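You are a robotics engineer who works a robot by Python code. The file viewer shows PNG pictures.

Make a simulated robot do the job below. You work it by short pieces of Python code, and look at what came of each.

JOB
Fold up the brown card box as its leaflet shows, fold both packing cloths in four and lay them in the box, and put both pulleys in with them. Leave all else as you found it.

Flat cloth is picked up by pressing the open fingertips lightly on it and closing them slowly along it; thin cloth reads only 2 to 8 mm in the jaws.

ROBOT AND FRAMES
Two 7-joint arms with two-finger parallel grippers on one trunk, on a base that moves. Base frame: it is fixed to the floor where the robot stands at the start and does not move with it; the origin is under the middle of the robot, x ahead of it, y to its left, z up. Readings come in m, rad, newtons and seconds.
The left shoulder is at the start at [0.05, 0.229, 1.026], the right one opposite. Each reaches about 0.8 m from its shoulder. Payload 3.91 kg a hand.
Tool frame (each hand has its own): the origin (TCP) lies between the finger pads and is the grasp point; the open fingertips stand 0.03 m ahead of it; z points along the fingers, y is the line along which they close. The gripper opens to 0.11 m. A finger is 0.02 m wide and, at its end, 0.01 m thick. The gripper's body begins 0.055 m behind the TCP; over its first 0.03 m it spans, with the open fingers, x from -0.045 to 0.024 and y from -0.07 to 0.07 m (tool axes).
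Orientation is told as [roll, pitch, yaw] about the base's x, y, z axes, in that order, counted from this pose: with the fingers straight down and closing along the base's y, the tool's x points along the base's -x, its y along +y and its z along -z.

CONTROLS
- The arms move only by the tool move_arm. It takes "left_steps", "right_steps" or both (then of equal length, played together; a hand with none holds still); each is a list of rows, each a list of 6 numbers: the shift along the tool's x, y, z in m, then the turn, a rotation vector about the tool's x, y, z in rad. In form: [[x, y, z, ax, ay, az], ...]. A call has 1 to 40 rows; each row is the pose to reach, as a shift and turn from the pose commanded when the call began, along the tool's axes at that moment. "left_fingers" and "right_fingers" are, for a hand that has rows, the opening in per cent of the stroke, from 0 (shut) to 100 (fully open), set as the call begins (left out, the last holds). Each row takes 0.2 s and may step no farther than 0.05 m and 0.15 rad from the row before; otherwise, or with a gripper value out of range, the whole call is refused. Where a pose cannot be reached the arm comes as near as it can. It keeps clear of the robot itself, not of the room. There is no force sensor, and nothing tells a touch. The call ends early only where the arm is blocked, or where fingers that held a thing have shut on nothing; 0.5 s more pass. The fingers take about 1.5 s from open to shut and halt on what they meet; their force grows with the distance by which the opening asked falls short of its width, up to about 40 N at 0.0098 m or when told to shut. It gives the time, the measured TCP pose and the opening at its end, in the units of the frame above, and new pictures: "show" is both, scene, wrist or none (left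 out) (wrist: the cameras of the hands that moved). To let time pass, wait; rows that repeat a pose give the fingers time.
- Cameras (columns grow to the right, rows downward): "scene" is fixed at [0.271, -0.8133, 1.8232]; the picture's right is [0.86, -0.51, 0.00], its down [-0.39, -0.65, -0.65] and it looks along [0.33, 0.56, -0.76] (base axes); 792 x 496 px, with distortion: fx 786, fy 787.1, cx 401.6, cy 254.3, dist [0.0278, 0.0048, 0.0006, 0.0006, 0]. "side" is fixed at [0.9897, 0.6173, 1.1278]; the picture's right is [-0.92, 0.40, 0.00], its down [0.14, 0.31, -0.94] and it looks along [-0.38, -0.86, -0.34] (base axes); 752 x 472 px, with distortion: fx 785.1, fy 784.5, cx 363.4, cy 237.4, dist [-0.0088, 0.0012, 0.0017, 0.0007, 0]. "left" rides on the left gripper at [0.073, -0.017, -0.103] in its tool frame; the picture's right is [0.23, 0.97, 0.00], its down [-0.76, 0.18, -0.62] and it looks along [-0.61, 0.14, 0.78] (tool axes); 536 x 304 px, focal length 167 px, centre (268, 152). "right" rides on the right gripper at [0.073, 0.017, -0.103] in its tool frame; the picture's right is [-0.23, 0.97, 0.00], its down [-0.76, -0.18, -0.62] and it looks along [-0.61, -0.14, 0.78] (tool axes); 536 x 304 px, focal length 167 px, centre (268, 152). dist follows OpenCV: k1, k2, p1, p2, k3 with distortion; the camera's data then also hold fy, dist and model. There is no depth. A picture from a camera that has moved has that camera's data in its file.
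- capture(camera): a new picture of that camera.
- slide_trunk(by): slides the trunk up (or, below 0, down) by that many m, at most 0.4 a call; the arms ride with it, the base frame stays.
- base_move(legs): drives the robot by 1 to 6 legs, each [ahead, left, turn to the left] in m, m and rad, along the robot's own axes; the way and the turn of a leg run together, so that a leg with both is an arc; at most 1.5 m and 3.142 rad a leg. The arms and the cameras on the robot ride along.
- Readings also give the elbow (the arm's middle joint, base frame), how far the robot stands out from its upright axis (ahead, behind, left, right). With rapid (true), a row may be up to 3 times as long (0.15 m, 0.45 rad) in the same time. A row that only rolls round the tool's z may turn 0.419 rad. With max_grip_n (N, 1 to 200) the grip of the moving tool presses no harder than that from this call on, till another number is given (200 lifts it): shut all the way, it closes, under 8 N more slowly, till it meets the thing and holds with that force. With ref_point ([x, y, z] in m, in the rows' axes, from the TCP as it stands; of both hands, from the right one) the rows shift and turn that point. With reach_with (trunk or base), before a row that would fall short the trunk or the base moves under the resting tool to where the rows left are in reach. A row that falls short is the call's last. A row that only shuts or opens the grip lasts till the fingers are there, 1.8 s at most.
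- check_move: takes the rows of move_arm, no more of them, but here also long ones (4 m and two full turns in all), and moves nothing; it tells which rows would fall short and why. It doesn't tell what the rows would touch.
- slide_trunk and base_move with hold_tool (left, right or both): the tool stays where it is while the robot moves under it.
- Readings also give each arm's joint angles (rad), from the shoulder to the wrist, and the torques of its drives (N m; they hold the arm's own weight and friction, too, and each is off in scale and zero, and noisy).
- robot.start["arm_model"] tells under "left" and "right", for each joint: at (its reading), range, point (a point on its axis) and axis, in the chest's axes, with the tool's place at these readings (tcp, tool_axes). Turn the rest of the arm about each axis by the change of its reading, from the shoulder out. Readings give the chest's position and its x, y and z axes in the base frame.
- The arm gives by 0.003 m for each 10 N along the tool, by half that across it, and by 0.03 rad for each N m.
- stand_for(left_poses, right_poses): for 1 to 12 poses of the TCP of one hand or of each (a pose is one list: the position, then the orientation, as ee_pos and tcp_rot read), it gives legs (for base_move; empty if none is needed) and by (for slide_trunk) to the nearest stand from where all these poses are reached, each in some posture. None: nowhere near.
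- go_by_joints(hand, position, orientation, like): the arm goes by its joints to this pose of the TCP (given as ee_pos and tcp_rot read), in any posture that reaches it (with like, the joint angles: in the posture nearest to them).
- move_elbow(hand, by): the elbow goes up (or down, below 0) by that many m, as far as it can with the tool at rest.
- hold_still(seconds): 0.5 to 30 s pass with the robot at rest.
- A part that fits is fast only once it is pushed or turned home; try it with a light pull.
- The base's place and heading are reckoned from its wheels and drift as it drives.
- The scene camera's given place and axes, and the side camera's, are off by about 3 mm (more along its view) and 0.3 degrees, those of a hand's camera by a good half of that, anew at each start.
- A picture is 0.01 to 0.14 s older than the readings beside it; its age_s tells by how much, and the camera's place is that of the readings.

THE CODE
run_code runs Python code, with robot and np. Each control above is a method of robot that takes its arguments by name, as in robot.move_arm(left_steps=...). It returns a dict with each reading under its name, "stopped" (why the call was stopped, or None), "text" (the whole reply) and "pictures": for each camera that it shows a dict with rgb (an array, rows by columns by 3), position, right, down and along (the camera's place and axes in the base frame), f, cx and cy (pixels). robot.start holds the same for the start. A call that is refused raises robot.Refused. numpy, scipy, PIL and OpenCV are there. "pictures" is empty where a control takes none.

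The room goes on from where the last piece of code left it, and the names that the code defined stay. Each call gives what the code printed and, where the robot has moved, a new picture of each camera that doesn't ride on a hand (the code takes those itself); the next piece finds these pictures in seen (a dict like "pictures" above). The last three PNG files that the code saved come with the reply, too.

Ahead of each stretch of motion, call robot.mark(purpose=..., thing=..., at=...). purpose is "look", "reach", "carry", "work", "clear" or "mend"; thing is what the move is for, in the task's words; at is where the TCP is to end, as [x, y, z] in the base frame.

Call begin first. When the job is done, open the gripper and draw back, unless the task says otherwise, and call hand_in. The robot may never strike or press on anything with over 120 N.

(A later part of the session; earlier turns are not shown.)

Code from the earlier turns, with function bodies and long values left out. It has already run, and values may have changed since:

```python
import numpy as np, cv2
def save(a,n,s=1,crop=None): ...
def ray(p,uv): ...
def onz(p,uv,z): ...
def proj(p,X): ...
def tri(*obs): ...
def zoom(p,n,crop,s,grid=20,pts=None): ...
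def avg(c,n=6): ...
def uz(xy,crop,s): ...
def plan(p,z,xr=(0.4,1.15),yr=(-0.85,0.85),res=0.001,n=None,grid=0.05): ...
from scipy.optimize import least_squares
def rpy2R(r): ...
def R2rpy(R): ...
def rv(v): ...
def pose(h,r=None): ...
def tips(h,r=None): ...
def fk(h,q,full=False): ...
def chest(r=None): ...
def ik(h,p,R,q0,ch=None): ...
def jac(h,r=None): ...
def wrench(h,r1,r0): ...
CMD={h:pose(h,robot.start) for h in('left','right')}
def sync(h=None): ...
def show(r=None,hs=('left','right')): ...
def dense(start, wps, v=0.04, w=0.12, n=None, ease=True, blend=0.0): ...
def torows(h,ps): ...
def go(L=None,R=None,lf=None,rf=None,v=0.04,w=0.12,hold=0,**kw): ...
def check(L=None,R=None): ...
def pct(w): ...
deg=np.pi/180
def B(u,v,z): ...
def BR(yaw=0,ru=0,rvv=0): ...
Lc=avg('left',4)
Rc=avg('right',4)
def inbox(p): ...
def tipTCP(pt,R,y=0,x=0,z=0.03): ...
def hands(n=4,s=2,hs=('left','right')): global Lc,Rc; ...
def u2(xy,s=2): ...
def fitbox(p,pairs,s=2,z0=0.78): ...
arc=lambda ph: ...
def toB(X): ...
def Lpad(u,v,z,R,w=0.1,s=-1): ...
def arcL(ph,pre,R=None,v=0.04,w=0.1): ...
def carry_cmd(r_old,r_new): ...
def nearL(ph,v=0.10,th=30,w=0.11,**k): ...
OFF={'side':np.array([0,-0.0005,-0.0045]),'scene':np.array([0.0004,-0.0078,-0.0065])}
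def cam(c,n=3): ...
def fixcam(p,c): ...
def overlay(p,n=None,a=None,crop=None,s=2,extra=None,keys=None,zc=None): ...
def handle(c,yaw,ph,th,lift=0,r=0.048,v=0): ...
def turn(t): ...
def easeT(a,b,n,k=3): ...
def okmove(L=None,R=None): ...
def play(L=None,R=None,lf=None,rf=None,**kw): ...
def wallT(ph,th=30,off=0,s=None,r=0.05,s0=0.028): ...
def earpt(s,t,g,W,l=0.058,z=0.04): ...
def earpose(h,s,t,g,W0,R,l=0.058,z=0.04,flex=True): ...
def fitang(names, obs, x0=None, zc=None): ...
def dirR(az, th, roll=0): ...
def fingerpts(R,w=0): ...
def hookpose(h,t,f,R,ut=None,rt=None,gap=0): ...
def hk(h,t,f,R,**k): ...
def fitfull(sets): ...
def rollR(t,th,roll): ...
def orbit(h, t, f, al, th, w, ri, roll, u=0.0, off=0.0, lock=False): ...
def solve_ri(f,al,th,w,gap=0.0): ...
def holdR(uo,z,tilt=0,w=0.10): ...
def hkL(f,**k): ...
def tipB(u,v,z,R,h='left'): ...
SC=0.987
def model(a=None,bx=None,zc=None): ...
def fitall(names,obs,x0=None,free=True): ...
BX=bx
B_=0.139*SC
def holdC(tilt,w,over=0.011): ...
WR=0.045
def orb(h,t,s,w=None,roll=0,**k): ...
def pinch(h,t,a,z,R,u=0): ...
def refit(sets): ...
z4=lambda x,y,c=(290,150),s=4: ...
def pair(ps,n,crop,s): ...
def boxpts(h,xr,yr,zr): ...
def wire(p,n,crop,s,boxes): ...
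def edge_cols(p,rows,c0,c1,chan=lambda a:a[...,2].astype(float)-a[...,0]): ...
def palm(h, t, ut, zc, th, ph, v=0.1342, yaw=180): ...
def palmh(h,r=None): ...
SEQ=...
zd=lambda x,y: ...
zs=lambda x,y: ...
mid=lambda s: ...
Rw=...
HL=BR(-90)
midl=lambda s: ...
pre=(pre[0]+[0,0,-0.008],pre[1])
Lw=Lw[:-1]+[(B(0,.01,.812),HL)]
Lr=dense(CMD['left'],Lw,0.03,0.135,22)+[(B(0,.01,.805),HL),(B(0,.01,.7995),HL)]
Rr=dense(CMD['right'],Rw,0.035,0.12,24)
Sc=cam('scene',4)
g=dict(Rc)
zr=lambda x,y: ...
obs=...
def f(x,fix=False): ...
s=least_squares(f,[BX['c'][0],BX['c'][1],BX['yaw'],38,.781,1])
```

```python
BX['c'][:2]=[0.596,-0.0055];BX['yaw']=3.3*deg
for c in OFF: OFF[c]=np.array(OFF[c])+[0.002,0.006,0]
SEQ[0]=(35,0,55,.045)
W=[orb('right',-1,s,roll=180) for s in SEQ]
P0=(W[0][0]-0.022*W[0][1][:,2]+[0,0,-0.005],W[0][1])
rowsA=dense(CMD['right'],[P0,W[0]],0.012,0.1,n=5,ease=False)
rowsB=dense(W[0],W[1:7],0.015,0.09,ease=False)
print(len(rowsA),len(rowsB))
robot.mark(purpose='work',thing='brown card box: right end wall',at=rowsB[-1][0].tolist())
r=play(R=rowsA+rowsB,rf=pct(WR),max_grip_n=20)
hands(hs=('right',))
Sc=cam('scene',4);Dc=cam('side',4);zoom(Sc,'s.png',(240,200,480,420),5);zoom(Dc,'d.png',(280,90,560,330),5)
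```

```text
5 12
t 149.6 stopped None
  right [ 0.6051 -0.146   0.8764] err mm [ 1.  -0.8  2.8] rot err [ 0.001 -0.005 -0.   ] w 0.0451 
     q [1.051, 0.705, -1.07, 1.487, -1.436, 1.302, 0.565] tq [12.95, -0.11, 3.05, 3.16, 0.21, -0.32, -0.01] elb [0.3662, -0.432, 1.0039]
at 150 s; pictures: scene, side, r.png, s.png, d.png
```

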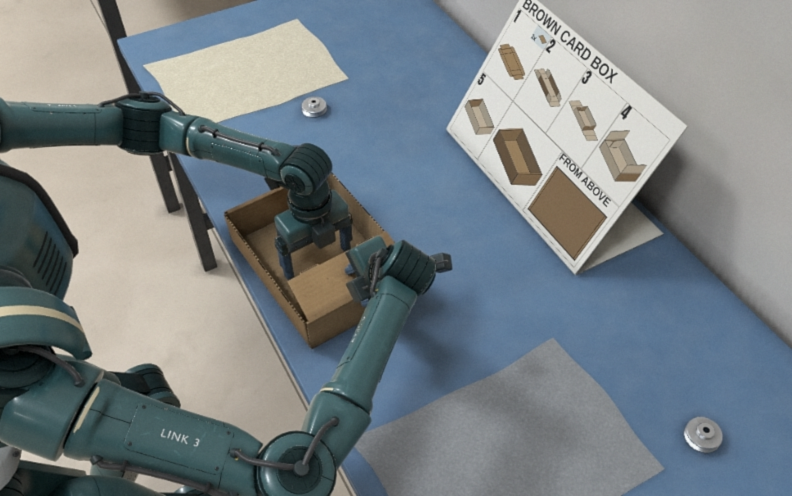

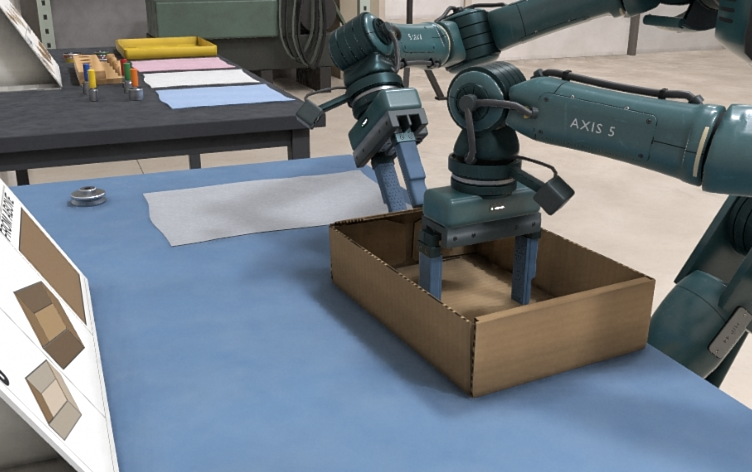

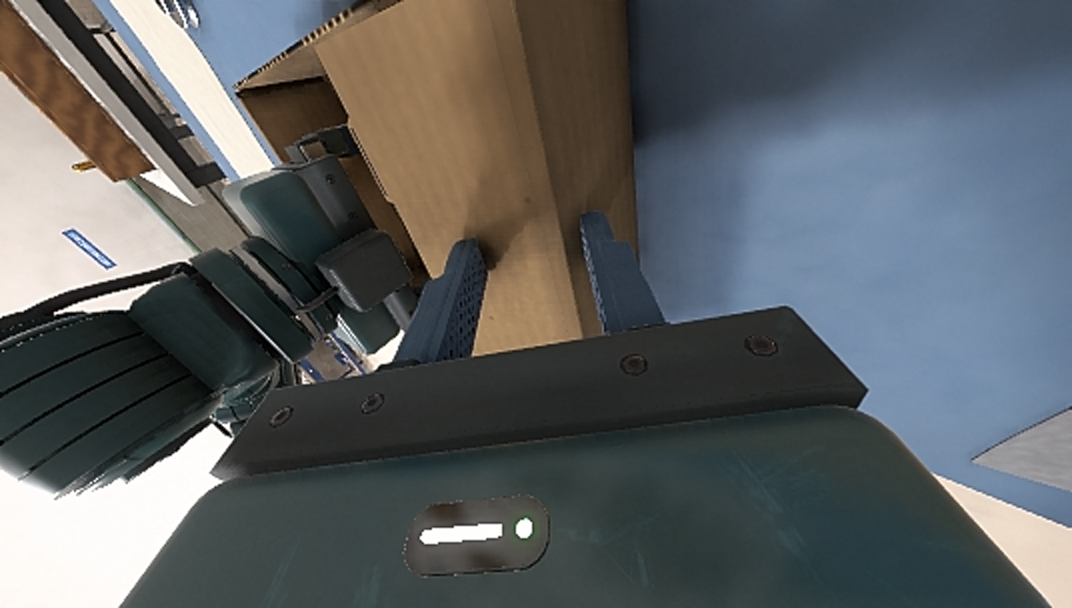

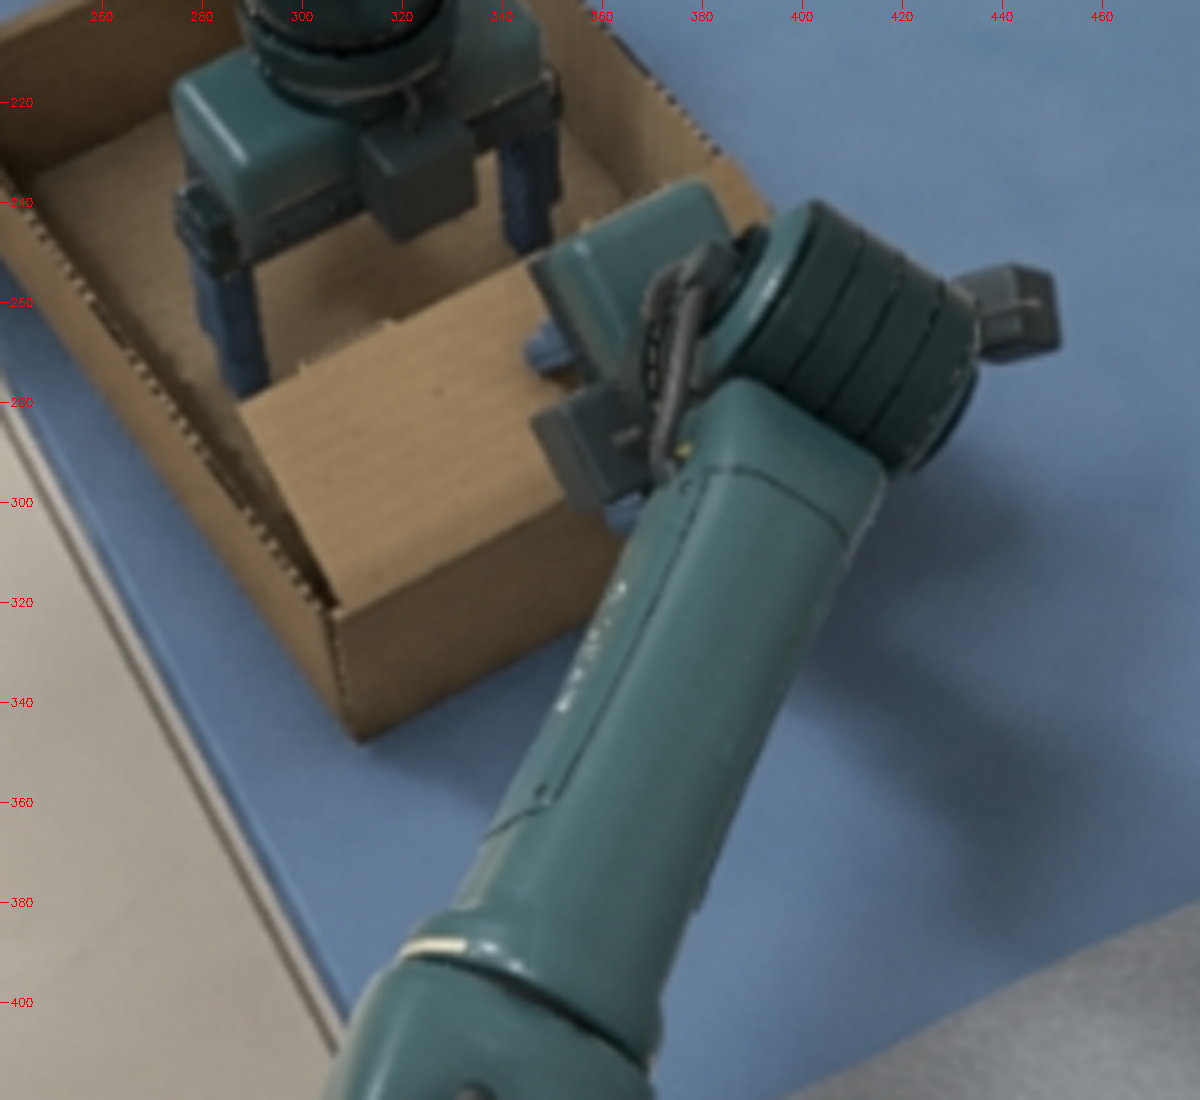

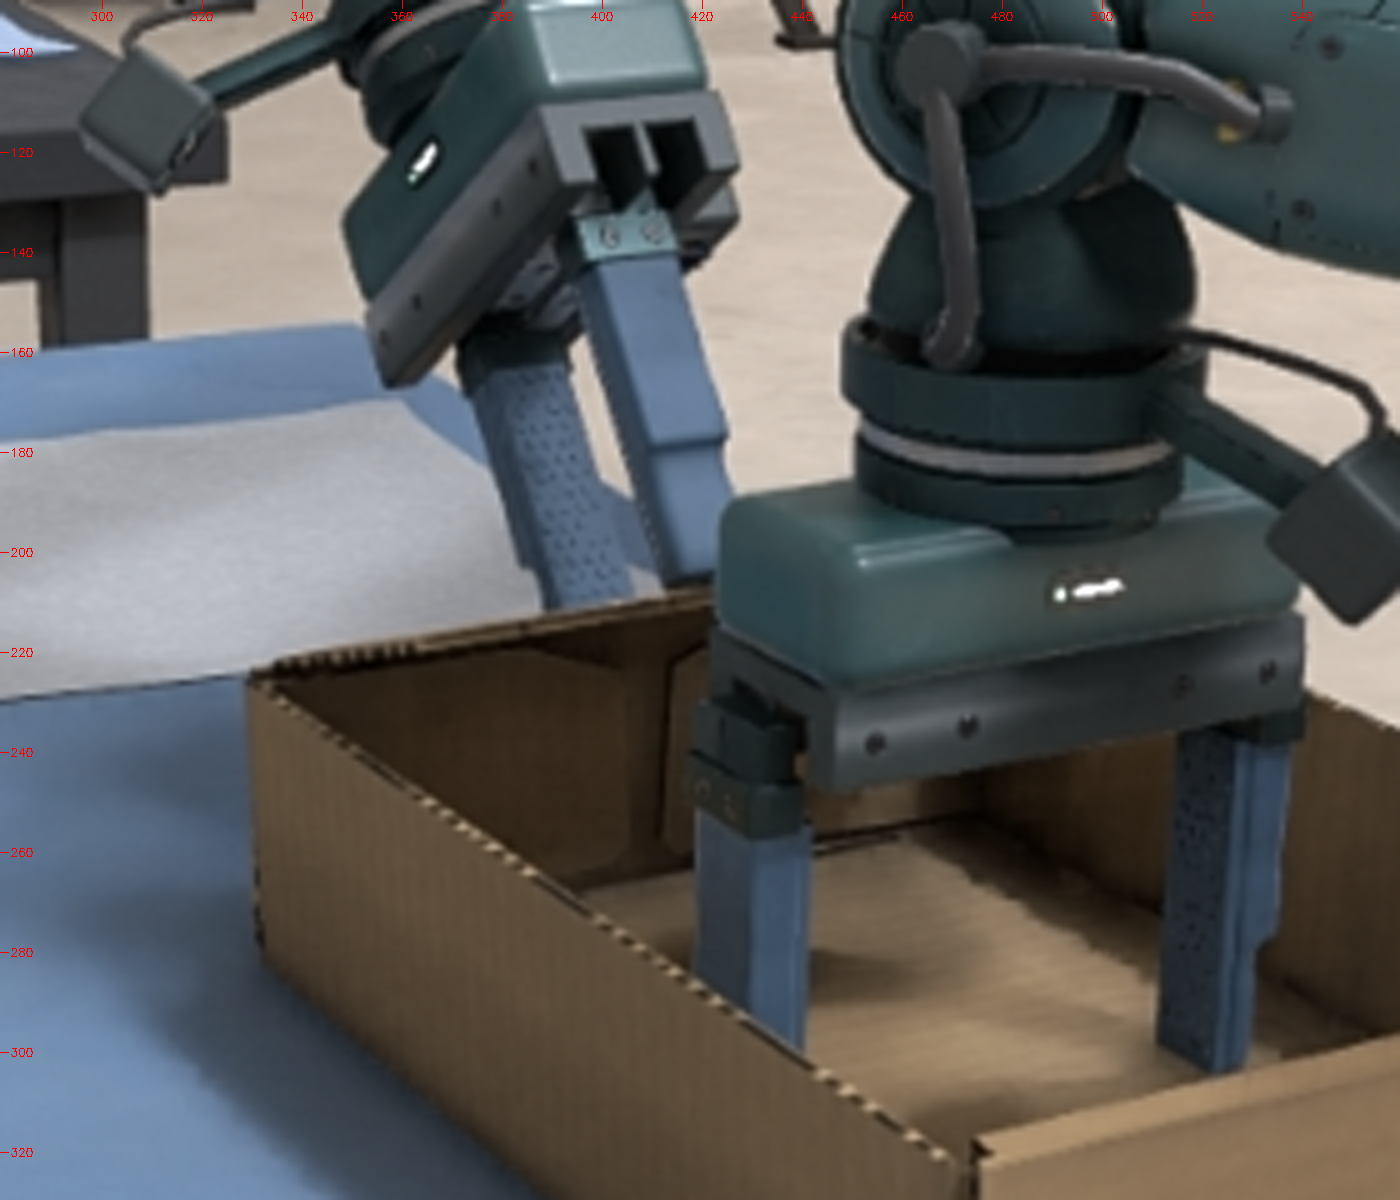

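```python
rows=dense(CMD['right'],W[7:],0.006,0.075,ease=False);print(len(rows))
robot.mark(purpose='work',thing='brown card box: right inner wall',at=rows[-1][0].tolist())
r=play(R=rows)
hands(hs=('right',))
Sc=cam('scene',4);Dc=cam('side',4);overlay(Rc,'r.png',{'R':90,'Ri':142,'F':87,'N':87,'RF':90,'RN':90},(100,0,400,200),5,keys=['R','Ri','F','N','floor'],extra=tips('right'));zoom(Sc,'s.png',(240,200,480,420),4);zoom(Dc,'d.png',(280,90,560,330),4)
```

```text
11
t 152.2 stopped None
  right [ 0.6047 -0.123   0.8405] err mm [ 2.  -0.9  5.3] rot err [-0.001 -0.009  0.002] w 0.0462 
     q [1.257, 0.45, -1.389, 1.447, -1.861, 1.573, 0.918] tq [11.45, -1.56, 2.86, 2.93, 0.42, -0.99, 0.06] elb [0.421, -0.361, 1.0327]
at 152 s; pictures: scene, side, r.png, s.png, d.png
```

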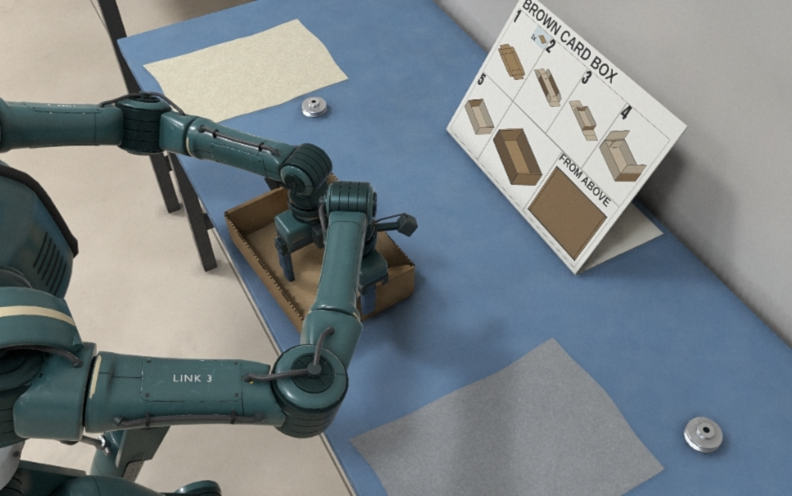

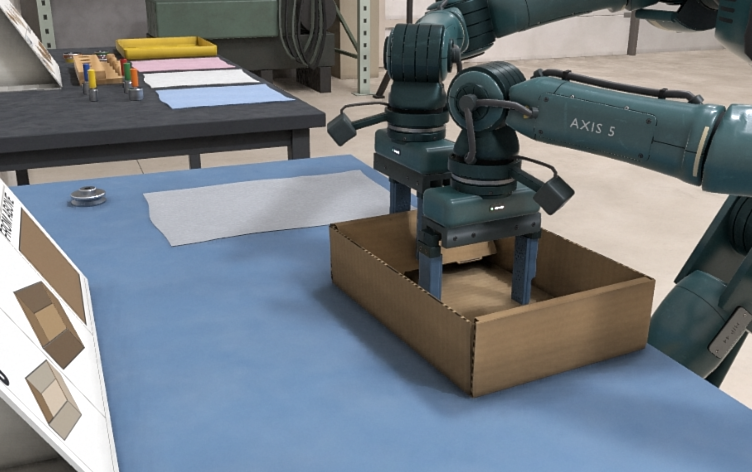

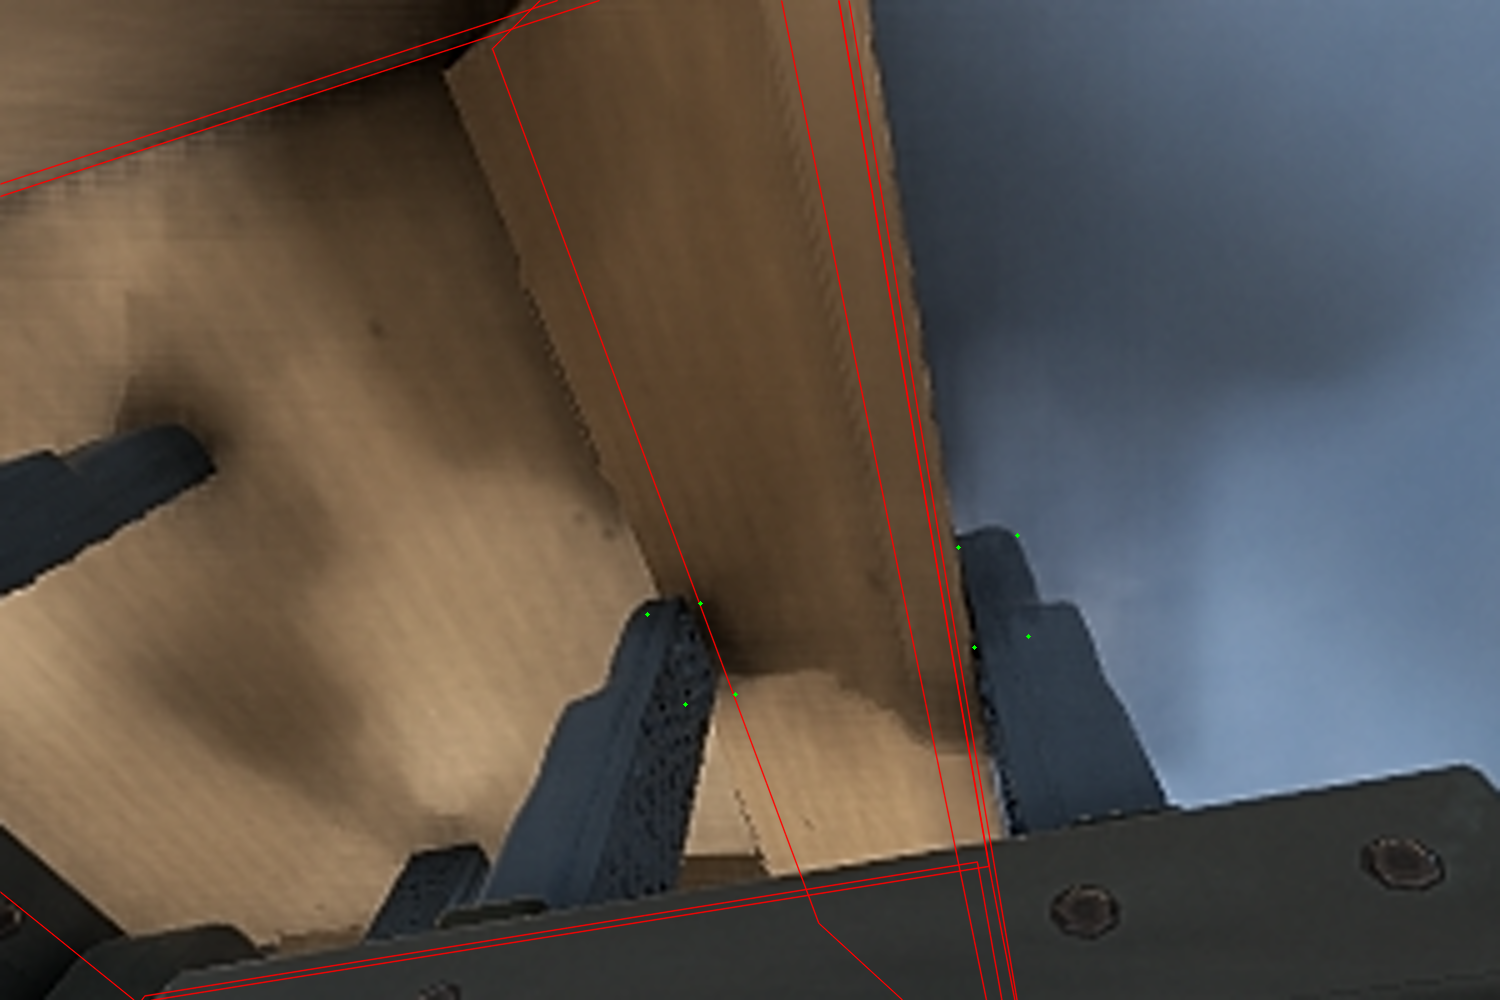

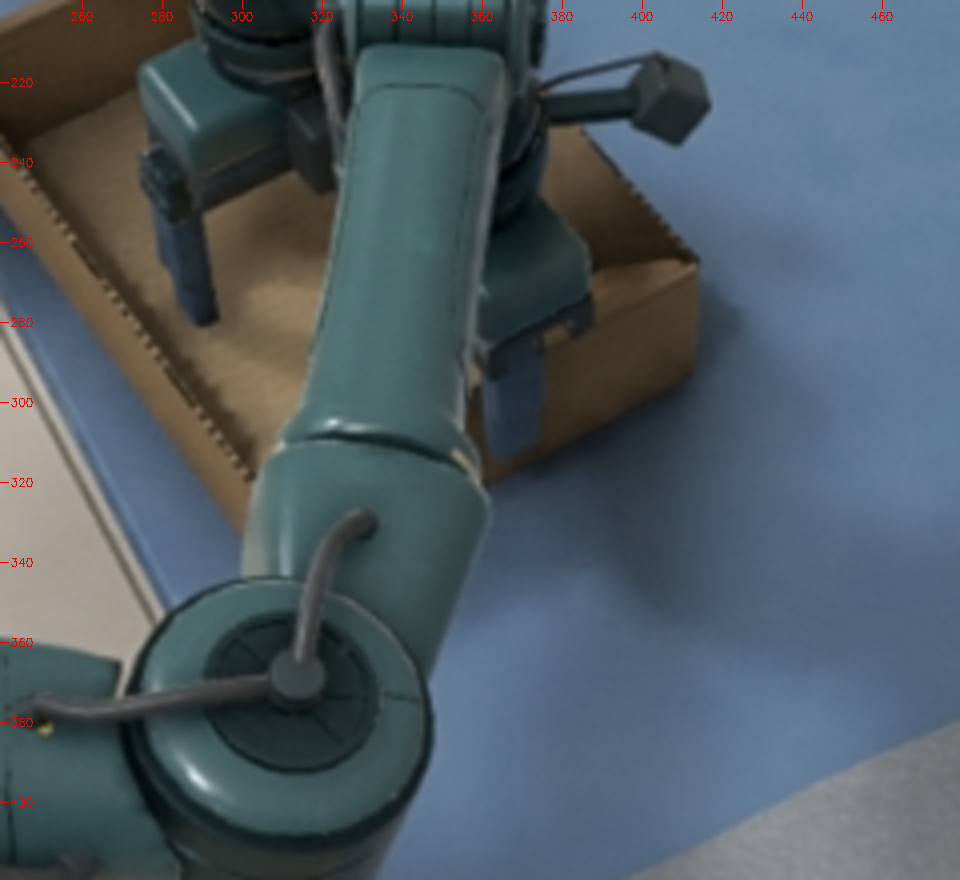

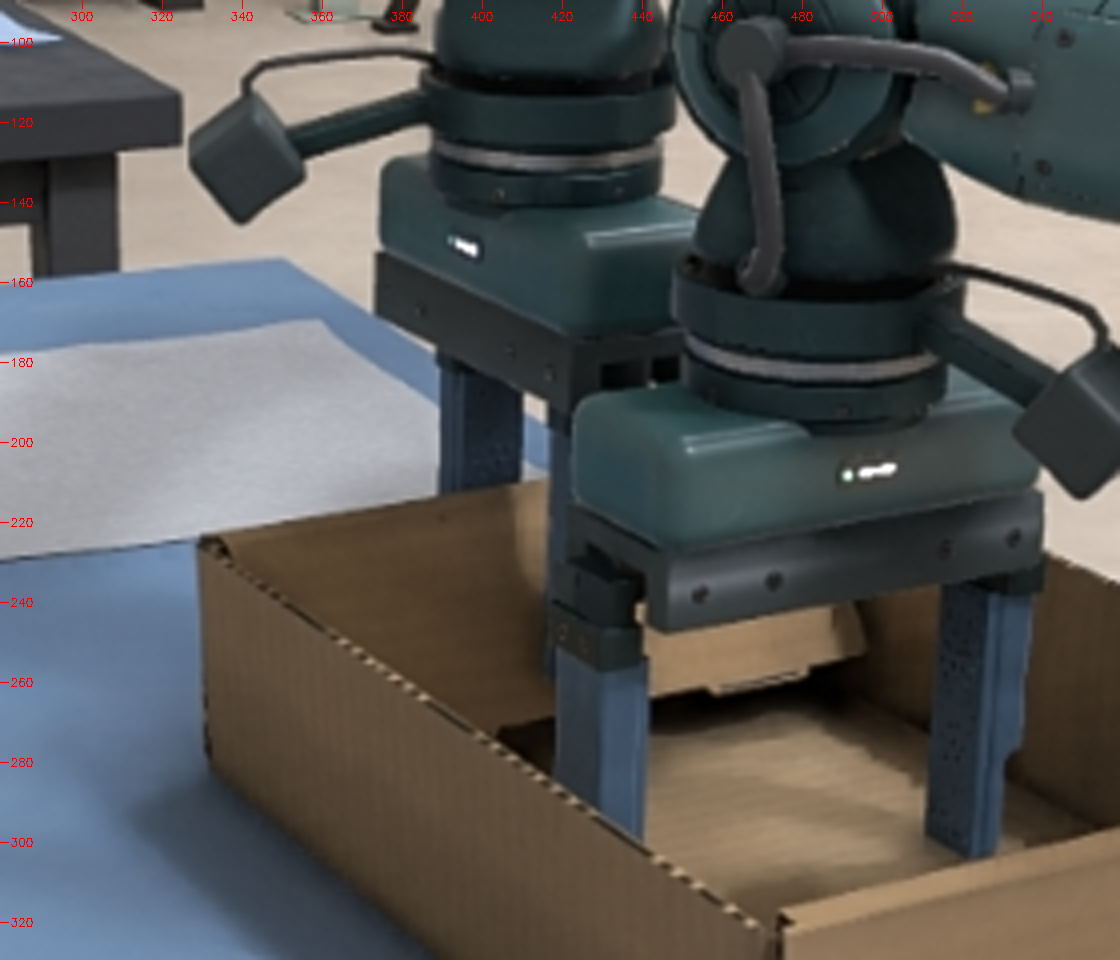

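```python
ss=[0,0,.02,.08,.19,.34,.52,.7,.85,.95,1]
vs=[.122,.127,.130,.1318]+[.1325]*7
zs_=[.019,.016,.014]+[.014]*8
rows=[palm('right',-1,.042*s,z,33*s,2*s,v=v) for s,v,z in zip(ss,vs,zs_)]
print(toB(CMD['right'][0]),toB(rows[0][0]))
p1=palm('right',-1,.042,.014,33,2,v=0.1355);p2=palm('right',-1,.042,-.005,41,2,v=0.1355)
ok=okmove(R=rows+[p1]+dense(p1,[p2],n=4));print(ok)
if ok[0]:
    robot.mark(purpose='work',thing='brown card box: right inner wall',at=rows[-1][0].tolist())
    r=play(R=rows,rf=pct(0.014),max_grip_n=9);r2=r;print(palmh('right'))
    hands(hs=('right',))
    Sc=cam('scene',4);Dc=cam('side',4);zoom(Sc,'s.png',(240,200,480,420),4);zoom(Dc,'d.png',(280,90,560,330),4)
```

```text
[-3.06681941e-17 -1.16778749e-01  8.35160889e-01] [ 2.56625256e-17 -1.22000000e-01  8.31500000e-01]
(True, 'every row is in reach')
STOPPED t: 154.4
left_ee_pos: [0.5928, -0.0044, 0.8101]
left_tcp_rot: [0.002, 0.007, -1.51]
left_gripper_width: 0.0995
left_joint angles: [1.091, 0.143, -1.222, 1.276, 1.031, -1.674, -0.496]
left_joint torques: [11.55, -0.7, 3.66, 3.16, 0.19, -0.17, -0.03]
left_elbow: [0.42, 0.24, 0.981]
right_ee_pos: [0.6076, -0.1352, 0.8287]
right_tcp_rot: [-0.01, 0.075, -3.08]
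right_gripper_width: 0.027
right_joint angles: [1.23, 0.508, -1.396, 1.511, -1.92, 1.503, 0.927]
right_joint torques: [14.52, 0.2, 3.67, 1.5, -0.22, -0.02, -0.12]
right_elbow: [0.4119, -0.3779, 1.0279]
right joints allow a turn about the tool's z of: [2.443, -3.84]
trunk travel left (down, up): [-0.339, 0.164]
robot x, y, heading: [0.0966, -0.019, 0.008]
stands out: [0.61, 0.3, 0.32, 0.43]
chest position: [0.0939, -0.0176, 1.1182]
chest axes: [[1.0, 0.0068, 0.0003], [-0.0068, 1.0, 0.0], [-0.0003, 0.0, 1.0]]
stopped in row 5 (right hand): the held thing left the tool; the commanded pose is now the measured one
(0.8812, 0.8818, 0.798)
at 154 s; pictures: scene, side, r.png, s.png, d.png
```

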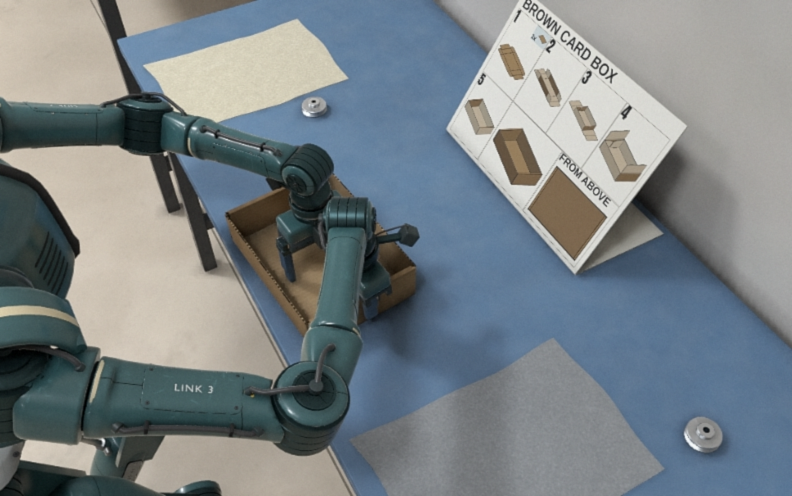

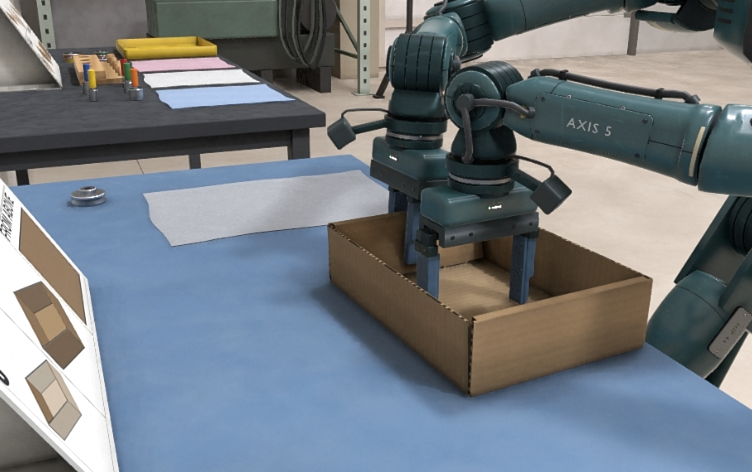

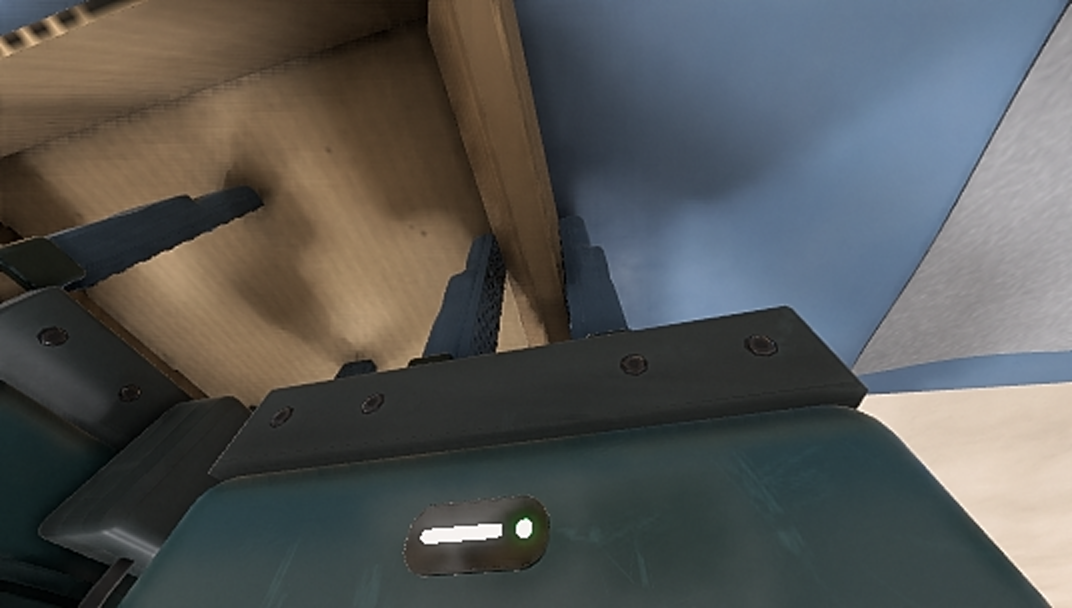

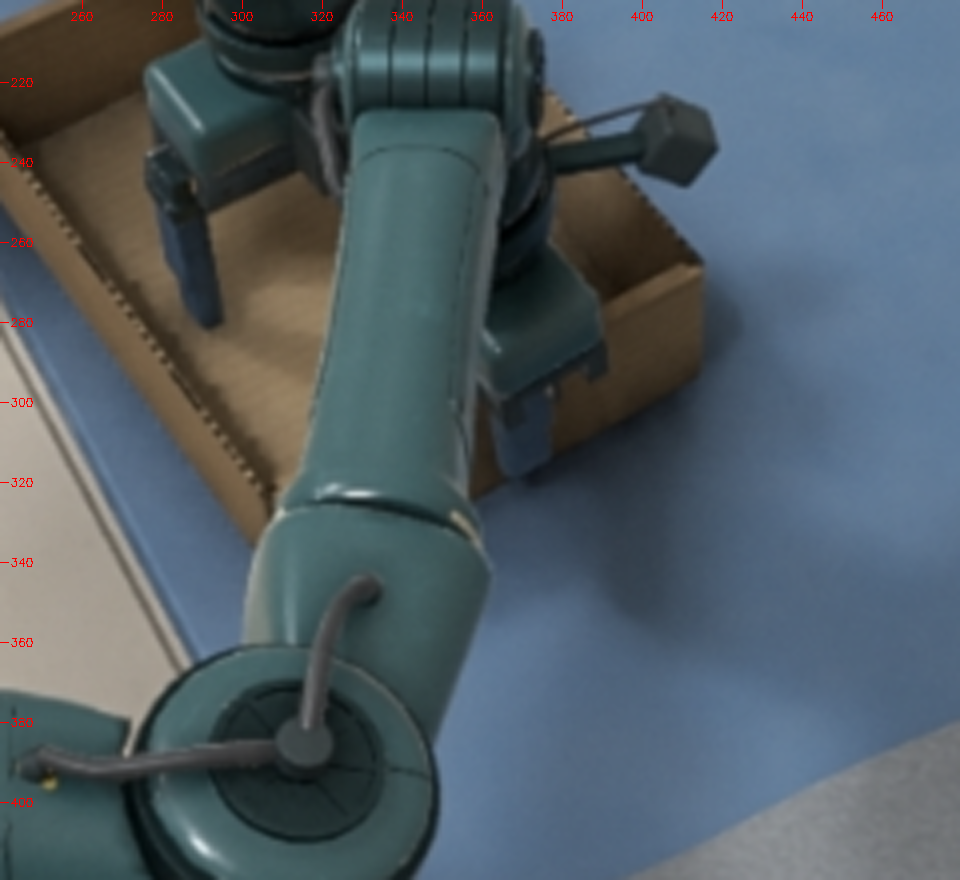

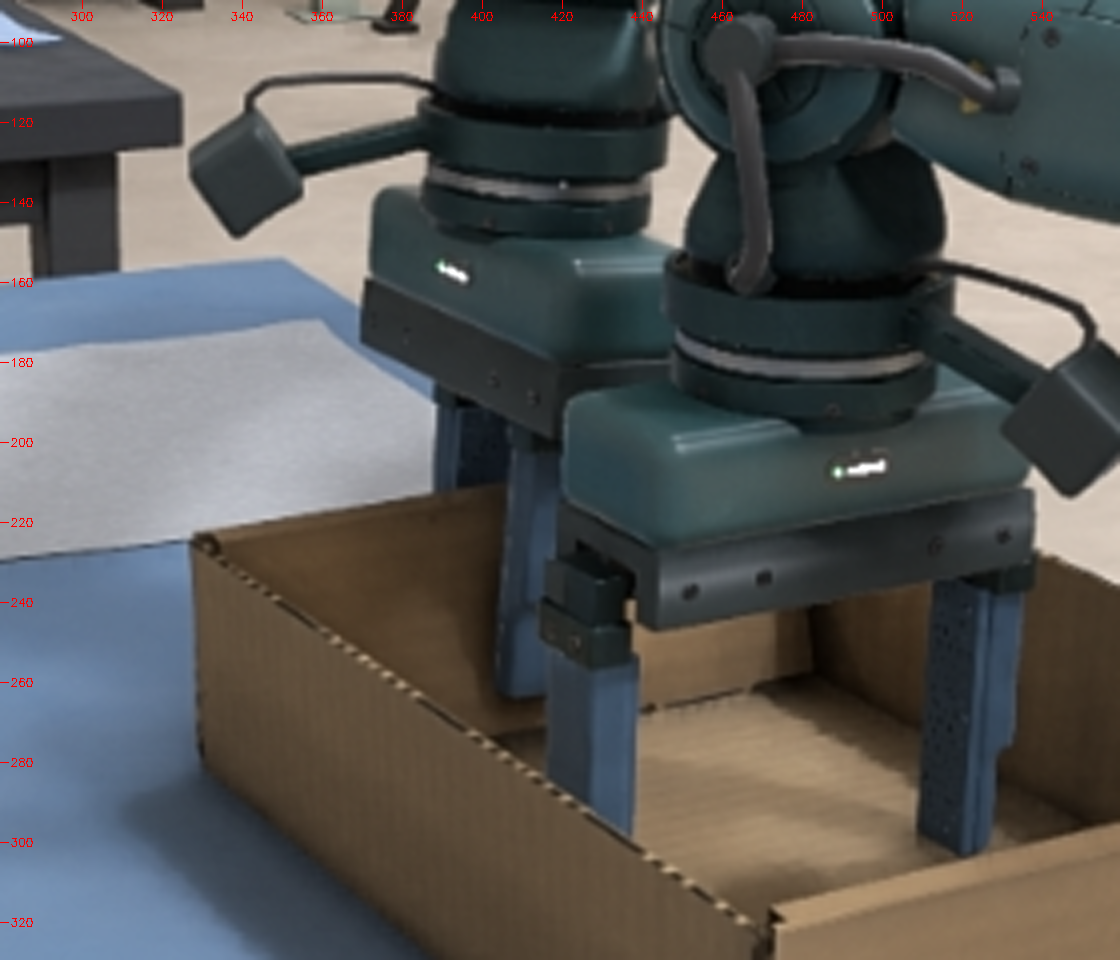

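```python
sync();BX['c'][:2]+=[0.001,-0.002]
print(toB(CMD['right'][0]))
pL,RL=CMD['left'];hold=(pL+[0,0,-0.0105],RL)
ss=[.13,.2,.34,.52,.7,.85,.95,1]
rows=[palm('right',-1,.042*s,.014,33*s,2*s,v=.1325) for s in ss]
robot.mark(purpose='work',thing='brown card box: right inner wall',at=rows[-1][0].tolist())
r=play(L=[hold],R=rows,rf=pct(0.0145),max_grip_n=20);r2=r;print(palmh('right'))
hands(hs=('right',))
Sc=cam('scene',4);Dc=cam('side',4);zoom(Sc,'s.png',(240,200,480,420),4);zoom(Dc,'d.png',(280,90,560,330),4)
```

```text
[ 0.0032315  -0.12809843  0.8287    ]
t 156.5 stopped None
  left [ 0.5952 -0.0039  0.81  ] err mm [ 2.4  0.5 10.4] rot err [-0.003 -0.002  0.011] w 0.0984 
     q [1.089, 0.14, -1.218, 1.255, 1.03, -1.665, -0.503] tq [2.86, -1.09, -2.29, 1.45, 1.24, -0.62, -0.31] elb [0.42, 0.238, 0.9811]
  right [ 0.6241 -0.137   0.8318] err mm [-6.1  0.4  4.7] rot err [0.016 0.014 0.014] w 0.0192 
     q [1.171, 0.621, -1.475, 1.785, -2.442, 1.279, 1.185] tq [12.76, -0.33, 3.4, -2.42, -1.4, -0.91, -0.01] elb [0.3901, -0.4089, 1.018]
(0.8551, 0.866, 0.8011)
at 157 s; pictures: scene, side, r.png, s.png, d.png
```

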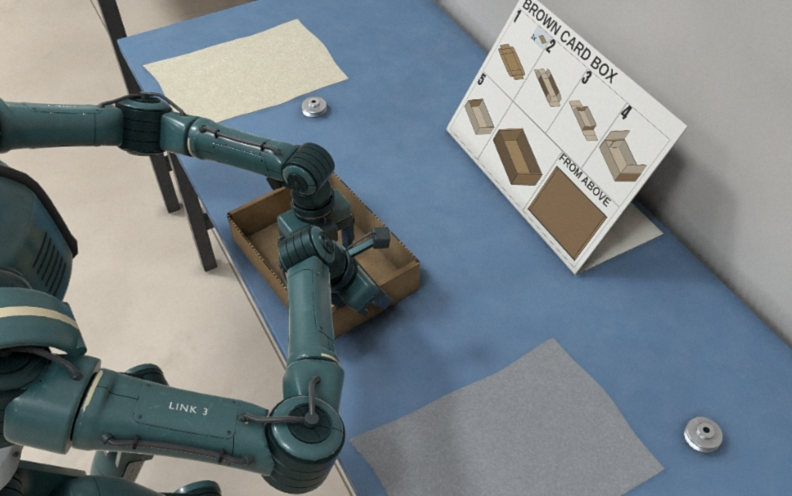

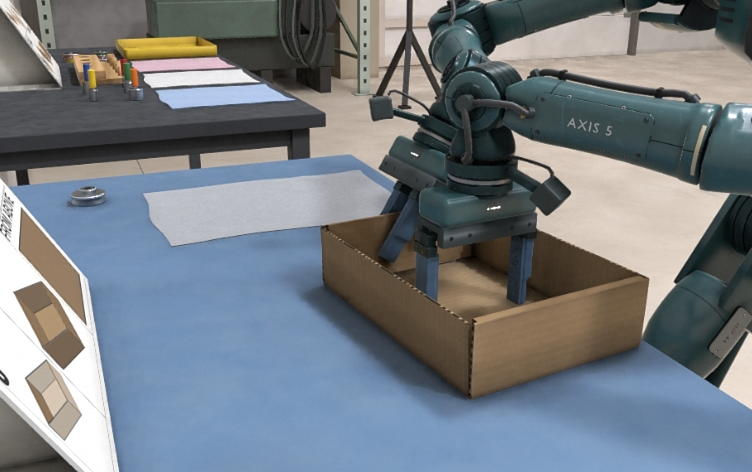

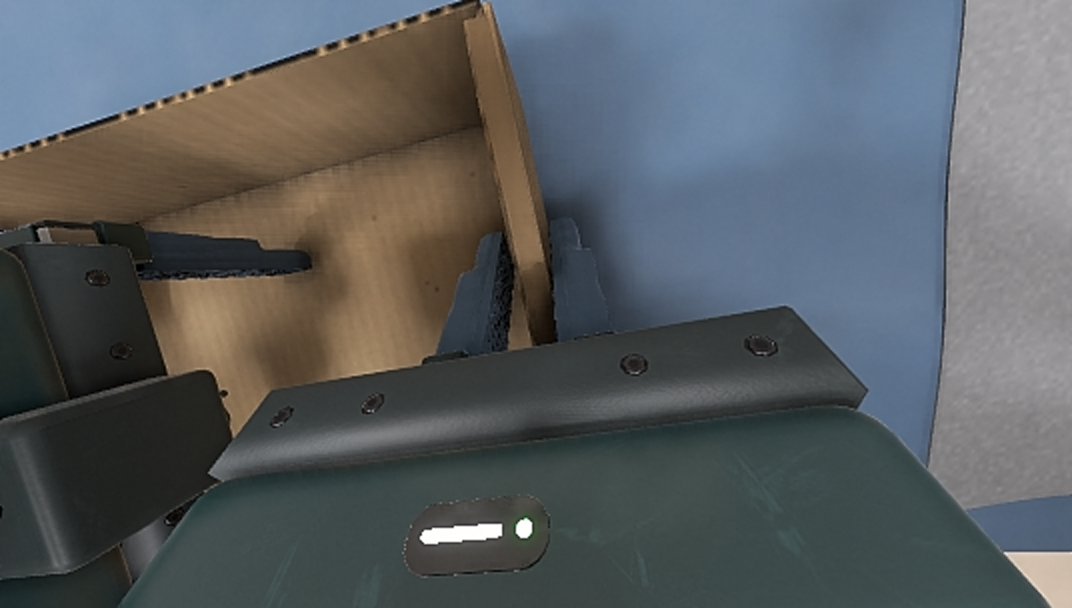

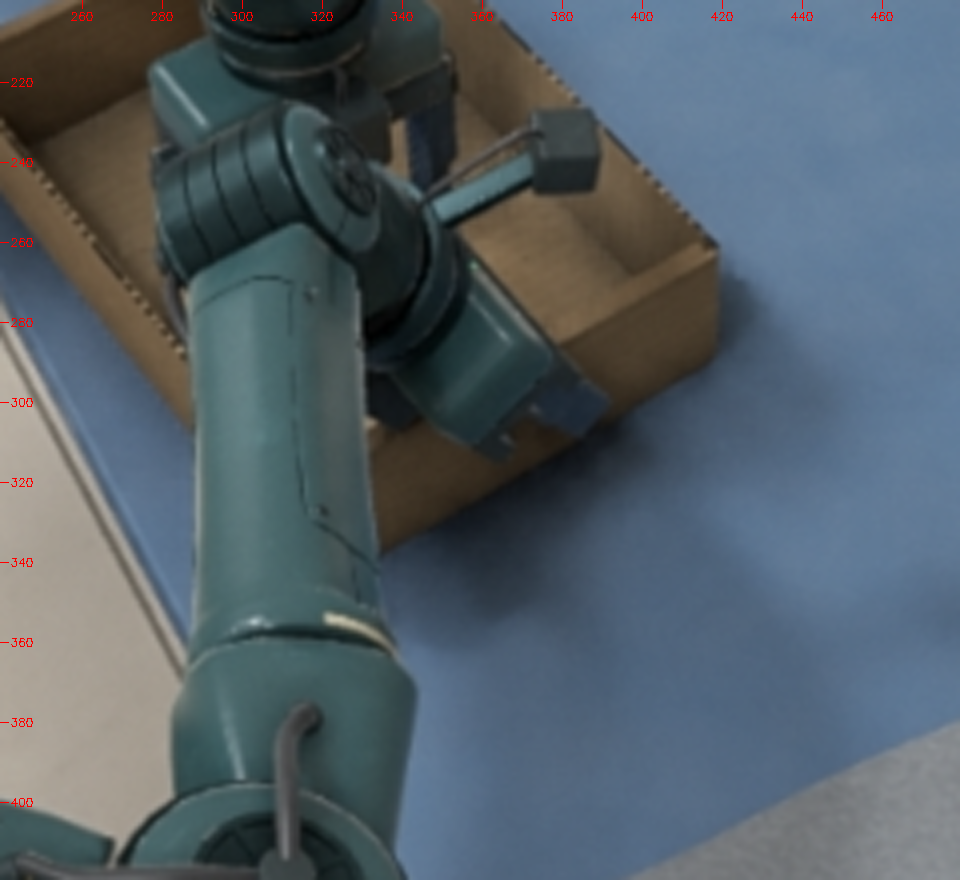

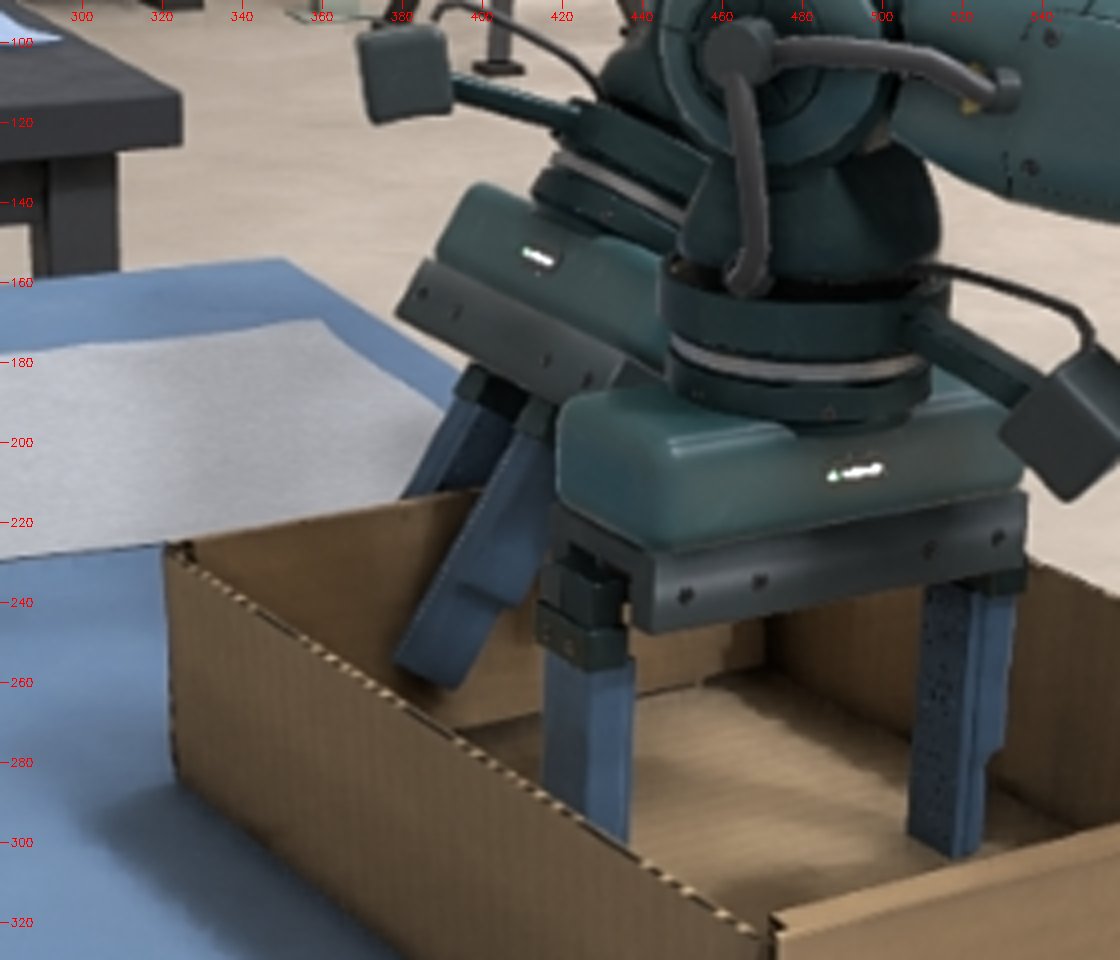

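```python
zoom(Rc,'r.png',(210,0,320,180),7,grid=10)
print(toB(pose('right')[0]),toB(Rc['position']))
for c0,c1,z,nm,ch in [(240,285,.781,'outer',lambda a:a[...,2].astype(float)-a[...,0])]:
    q=edge_cols(Rc,range(66,104,6),c0,c1,ch);X=np.array([toB(onz(Rc,k,z)) for k in q]);f=np.polyfit(X[:,0],X[:,1],1);print(nm,np.degrees(f[0]).round(2),np.polyval(f,0.04).round(4),X.round(4))
x=refit([(Dc,[((.098*SC,.1395,.779),(470.8,398.6)),((-.098*SC,.1395,.779),(639.5,348.2)),((.0965,-.1395,.779),z4(178,778,(280,90),4))]),(Sc,[((.0965,-.1395,.779),z4(716,360,(240,200),4))])])
overlay(Dc,'d.png',{'R':90,'Ri':170,'F':87,'N':87,'RF':90,'RN':90,'L':90,'Li':180},(280,150,680,420),4)
```

```text
[ 0.01960052 -0.13084525  0.8318    ] [ 0.02625341 -0.14575294  0.958     ]
outer 2.14 -0.1373 [[ 0.096  -0.1352  0.781 ]
 [ 0.09   -0.1354  0.781 ]
 [ 0.0839 -0.1358  0.781 ]
 [ 0.0779 -0.1359  0.781 ]
 [ 0.0718 -0.1359  0.781 ]
 [ 0.0656 -0.1364  0.781 ]
 [ 0.0595 -0.1366  0.781 ]]
[ 0.601  -0.0049] 4.96 [-0.3  1.2  0.1 -1.1 -1.1 -1.1 -2.   0.1]
at 157 s; pictures: r.png, d.png
```

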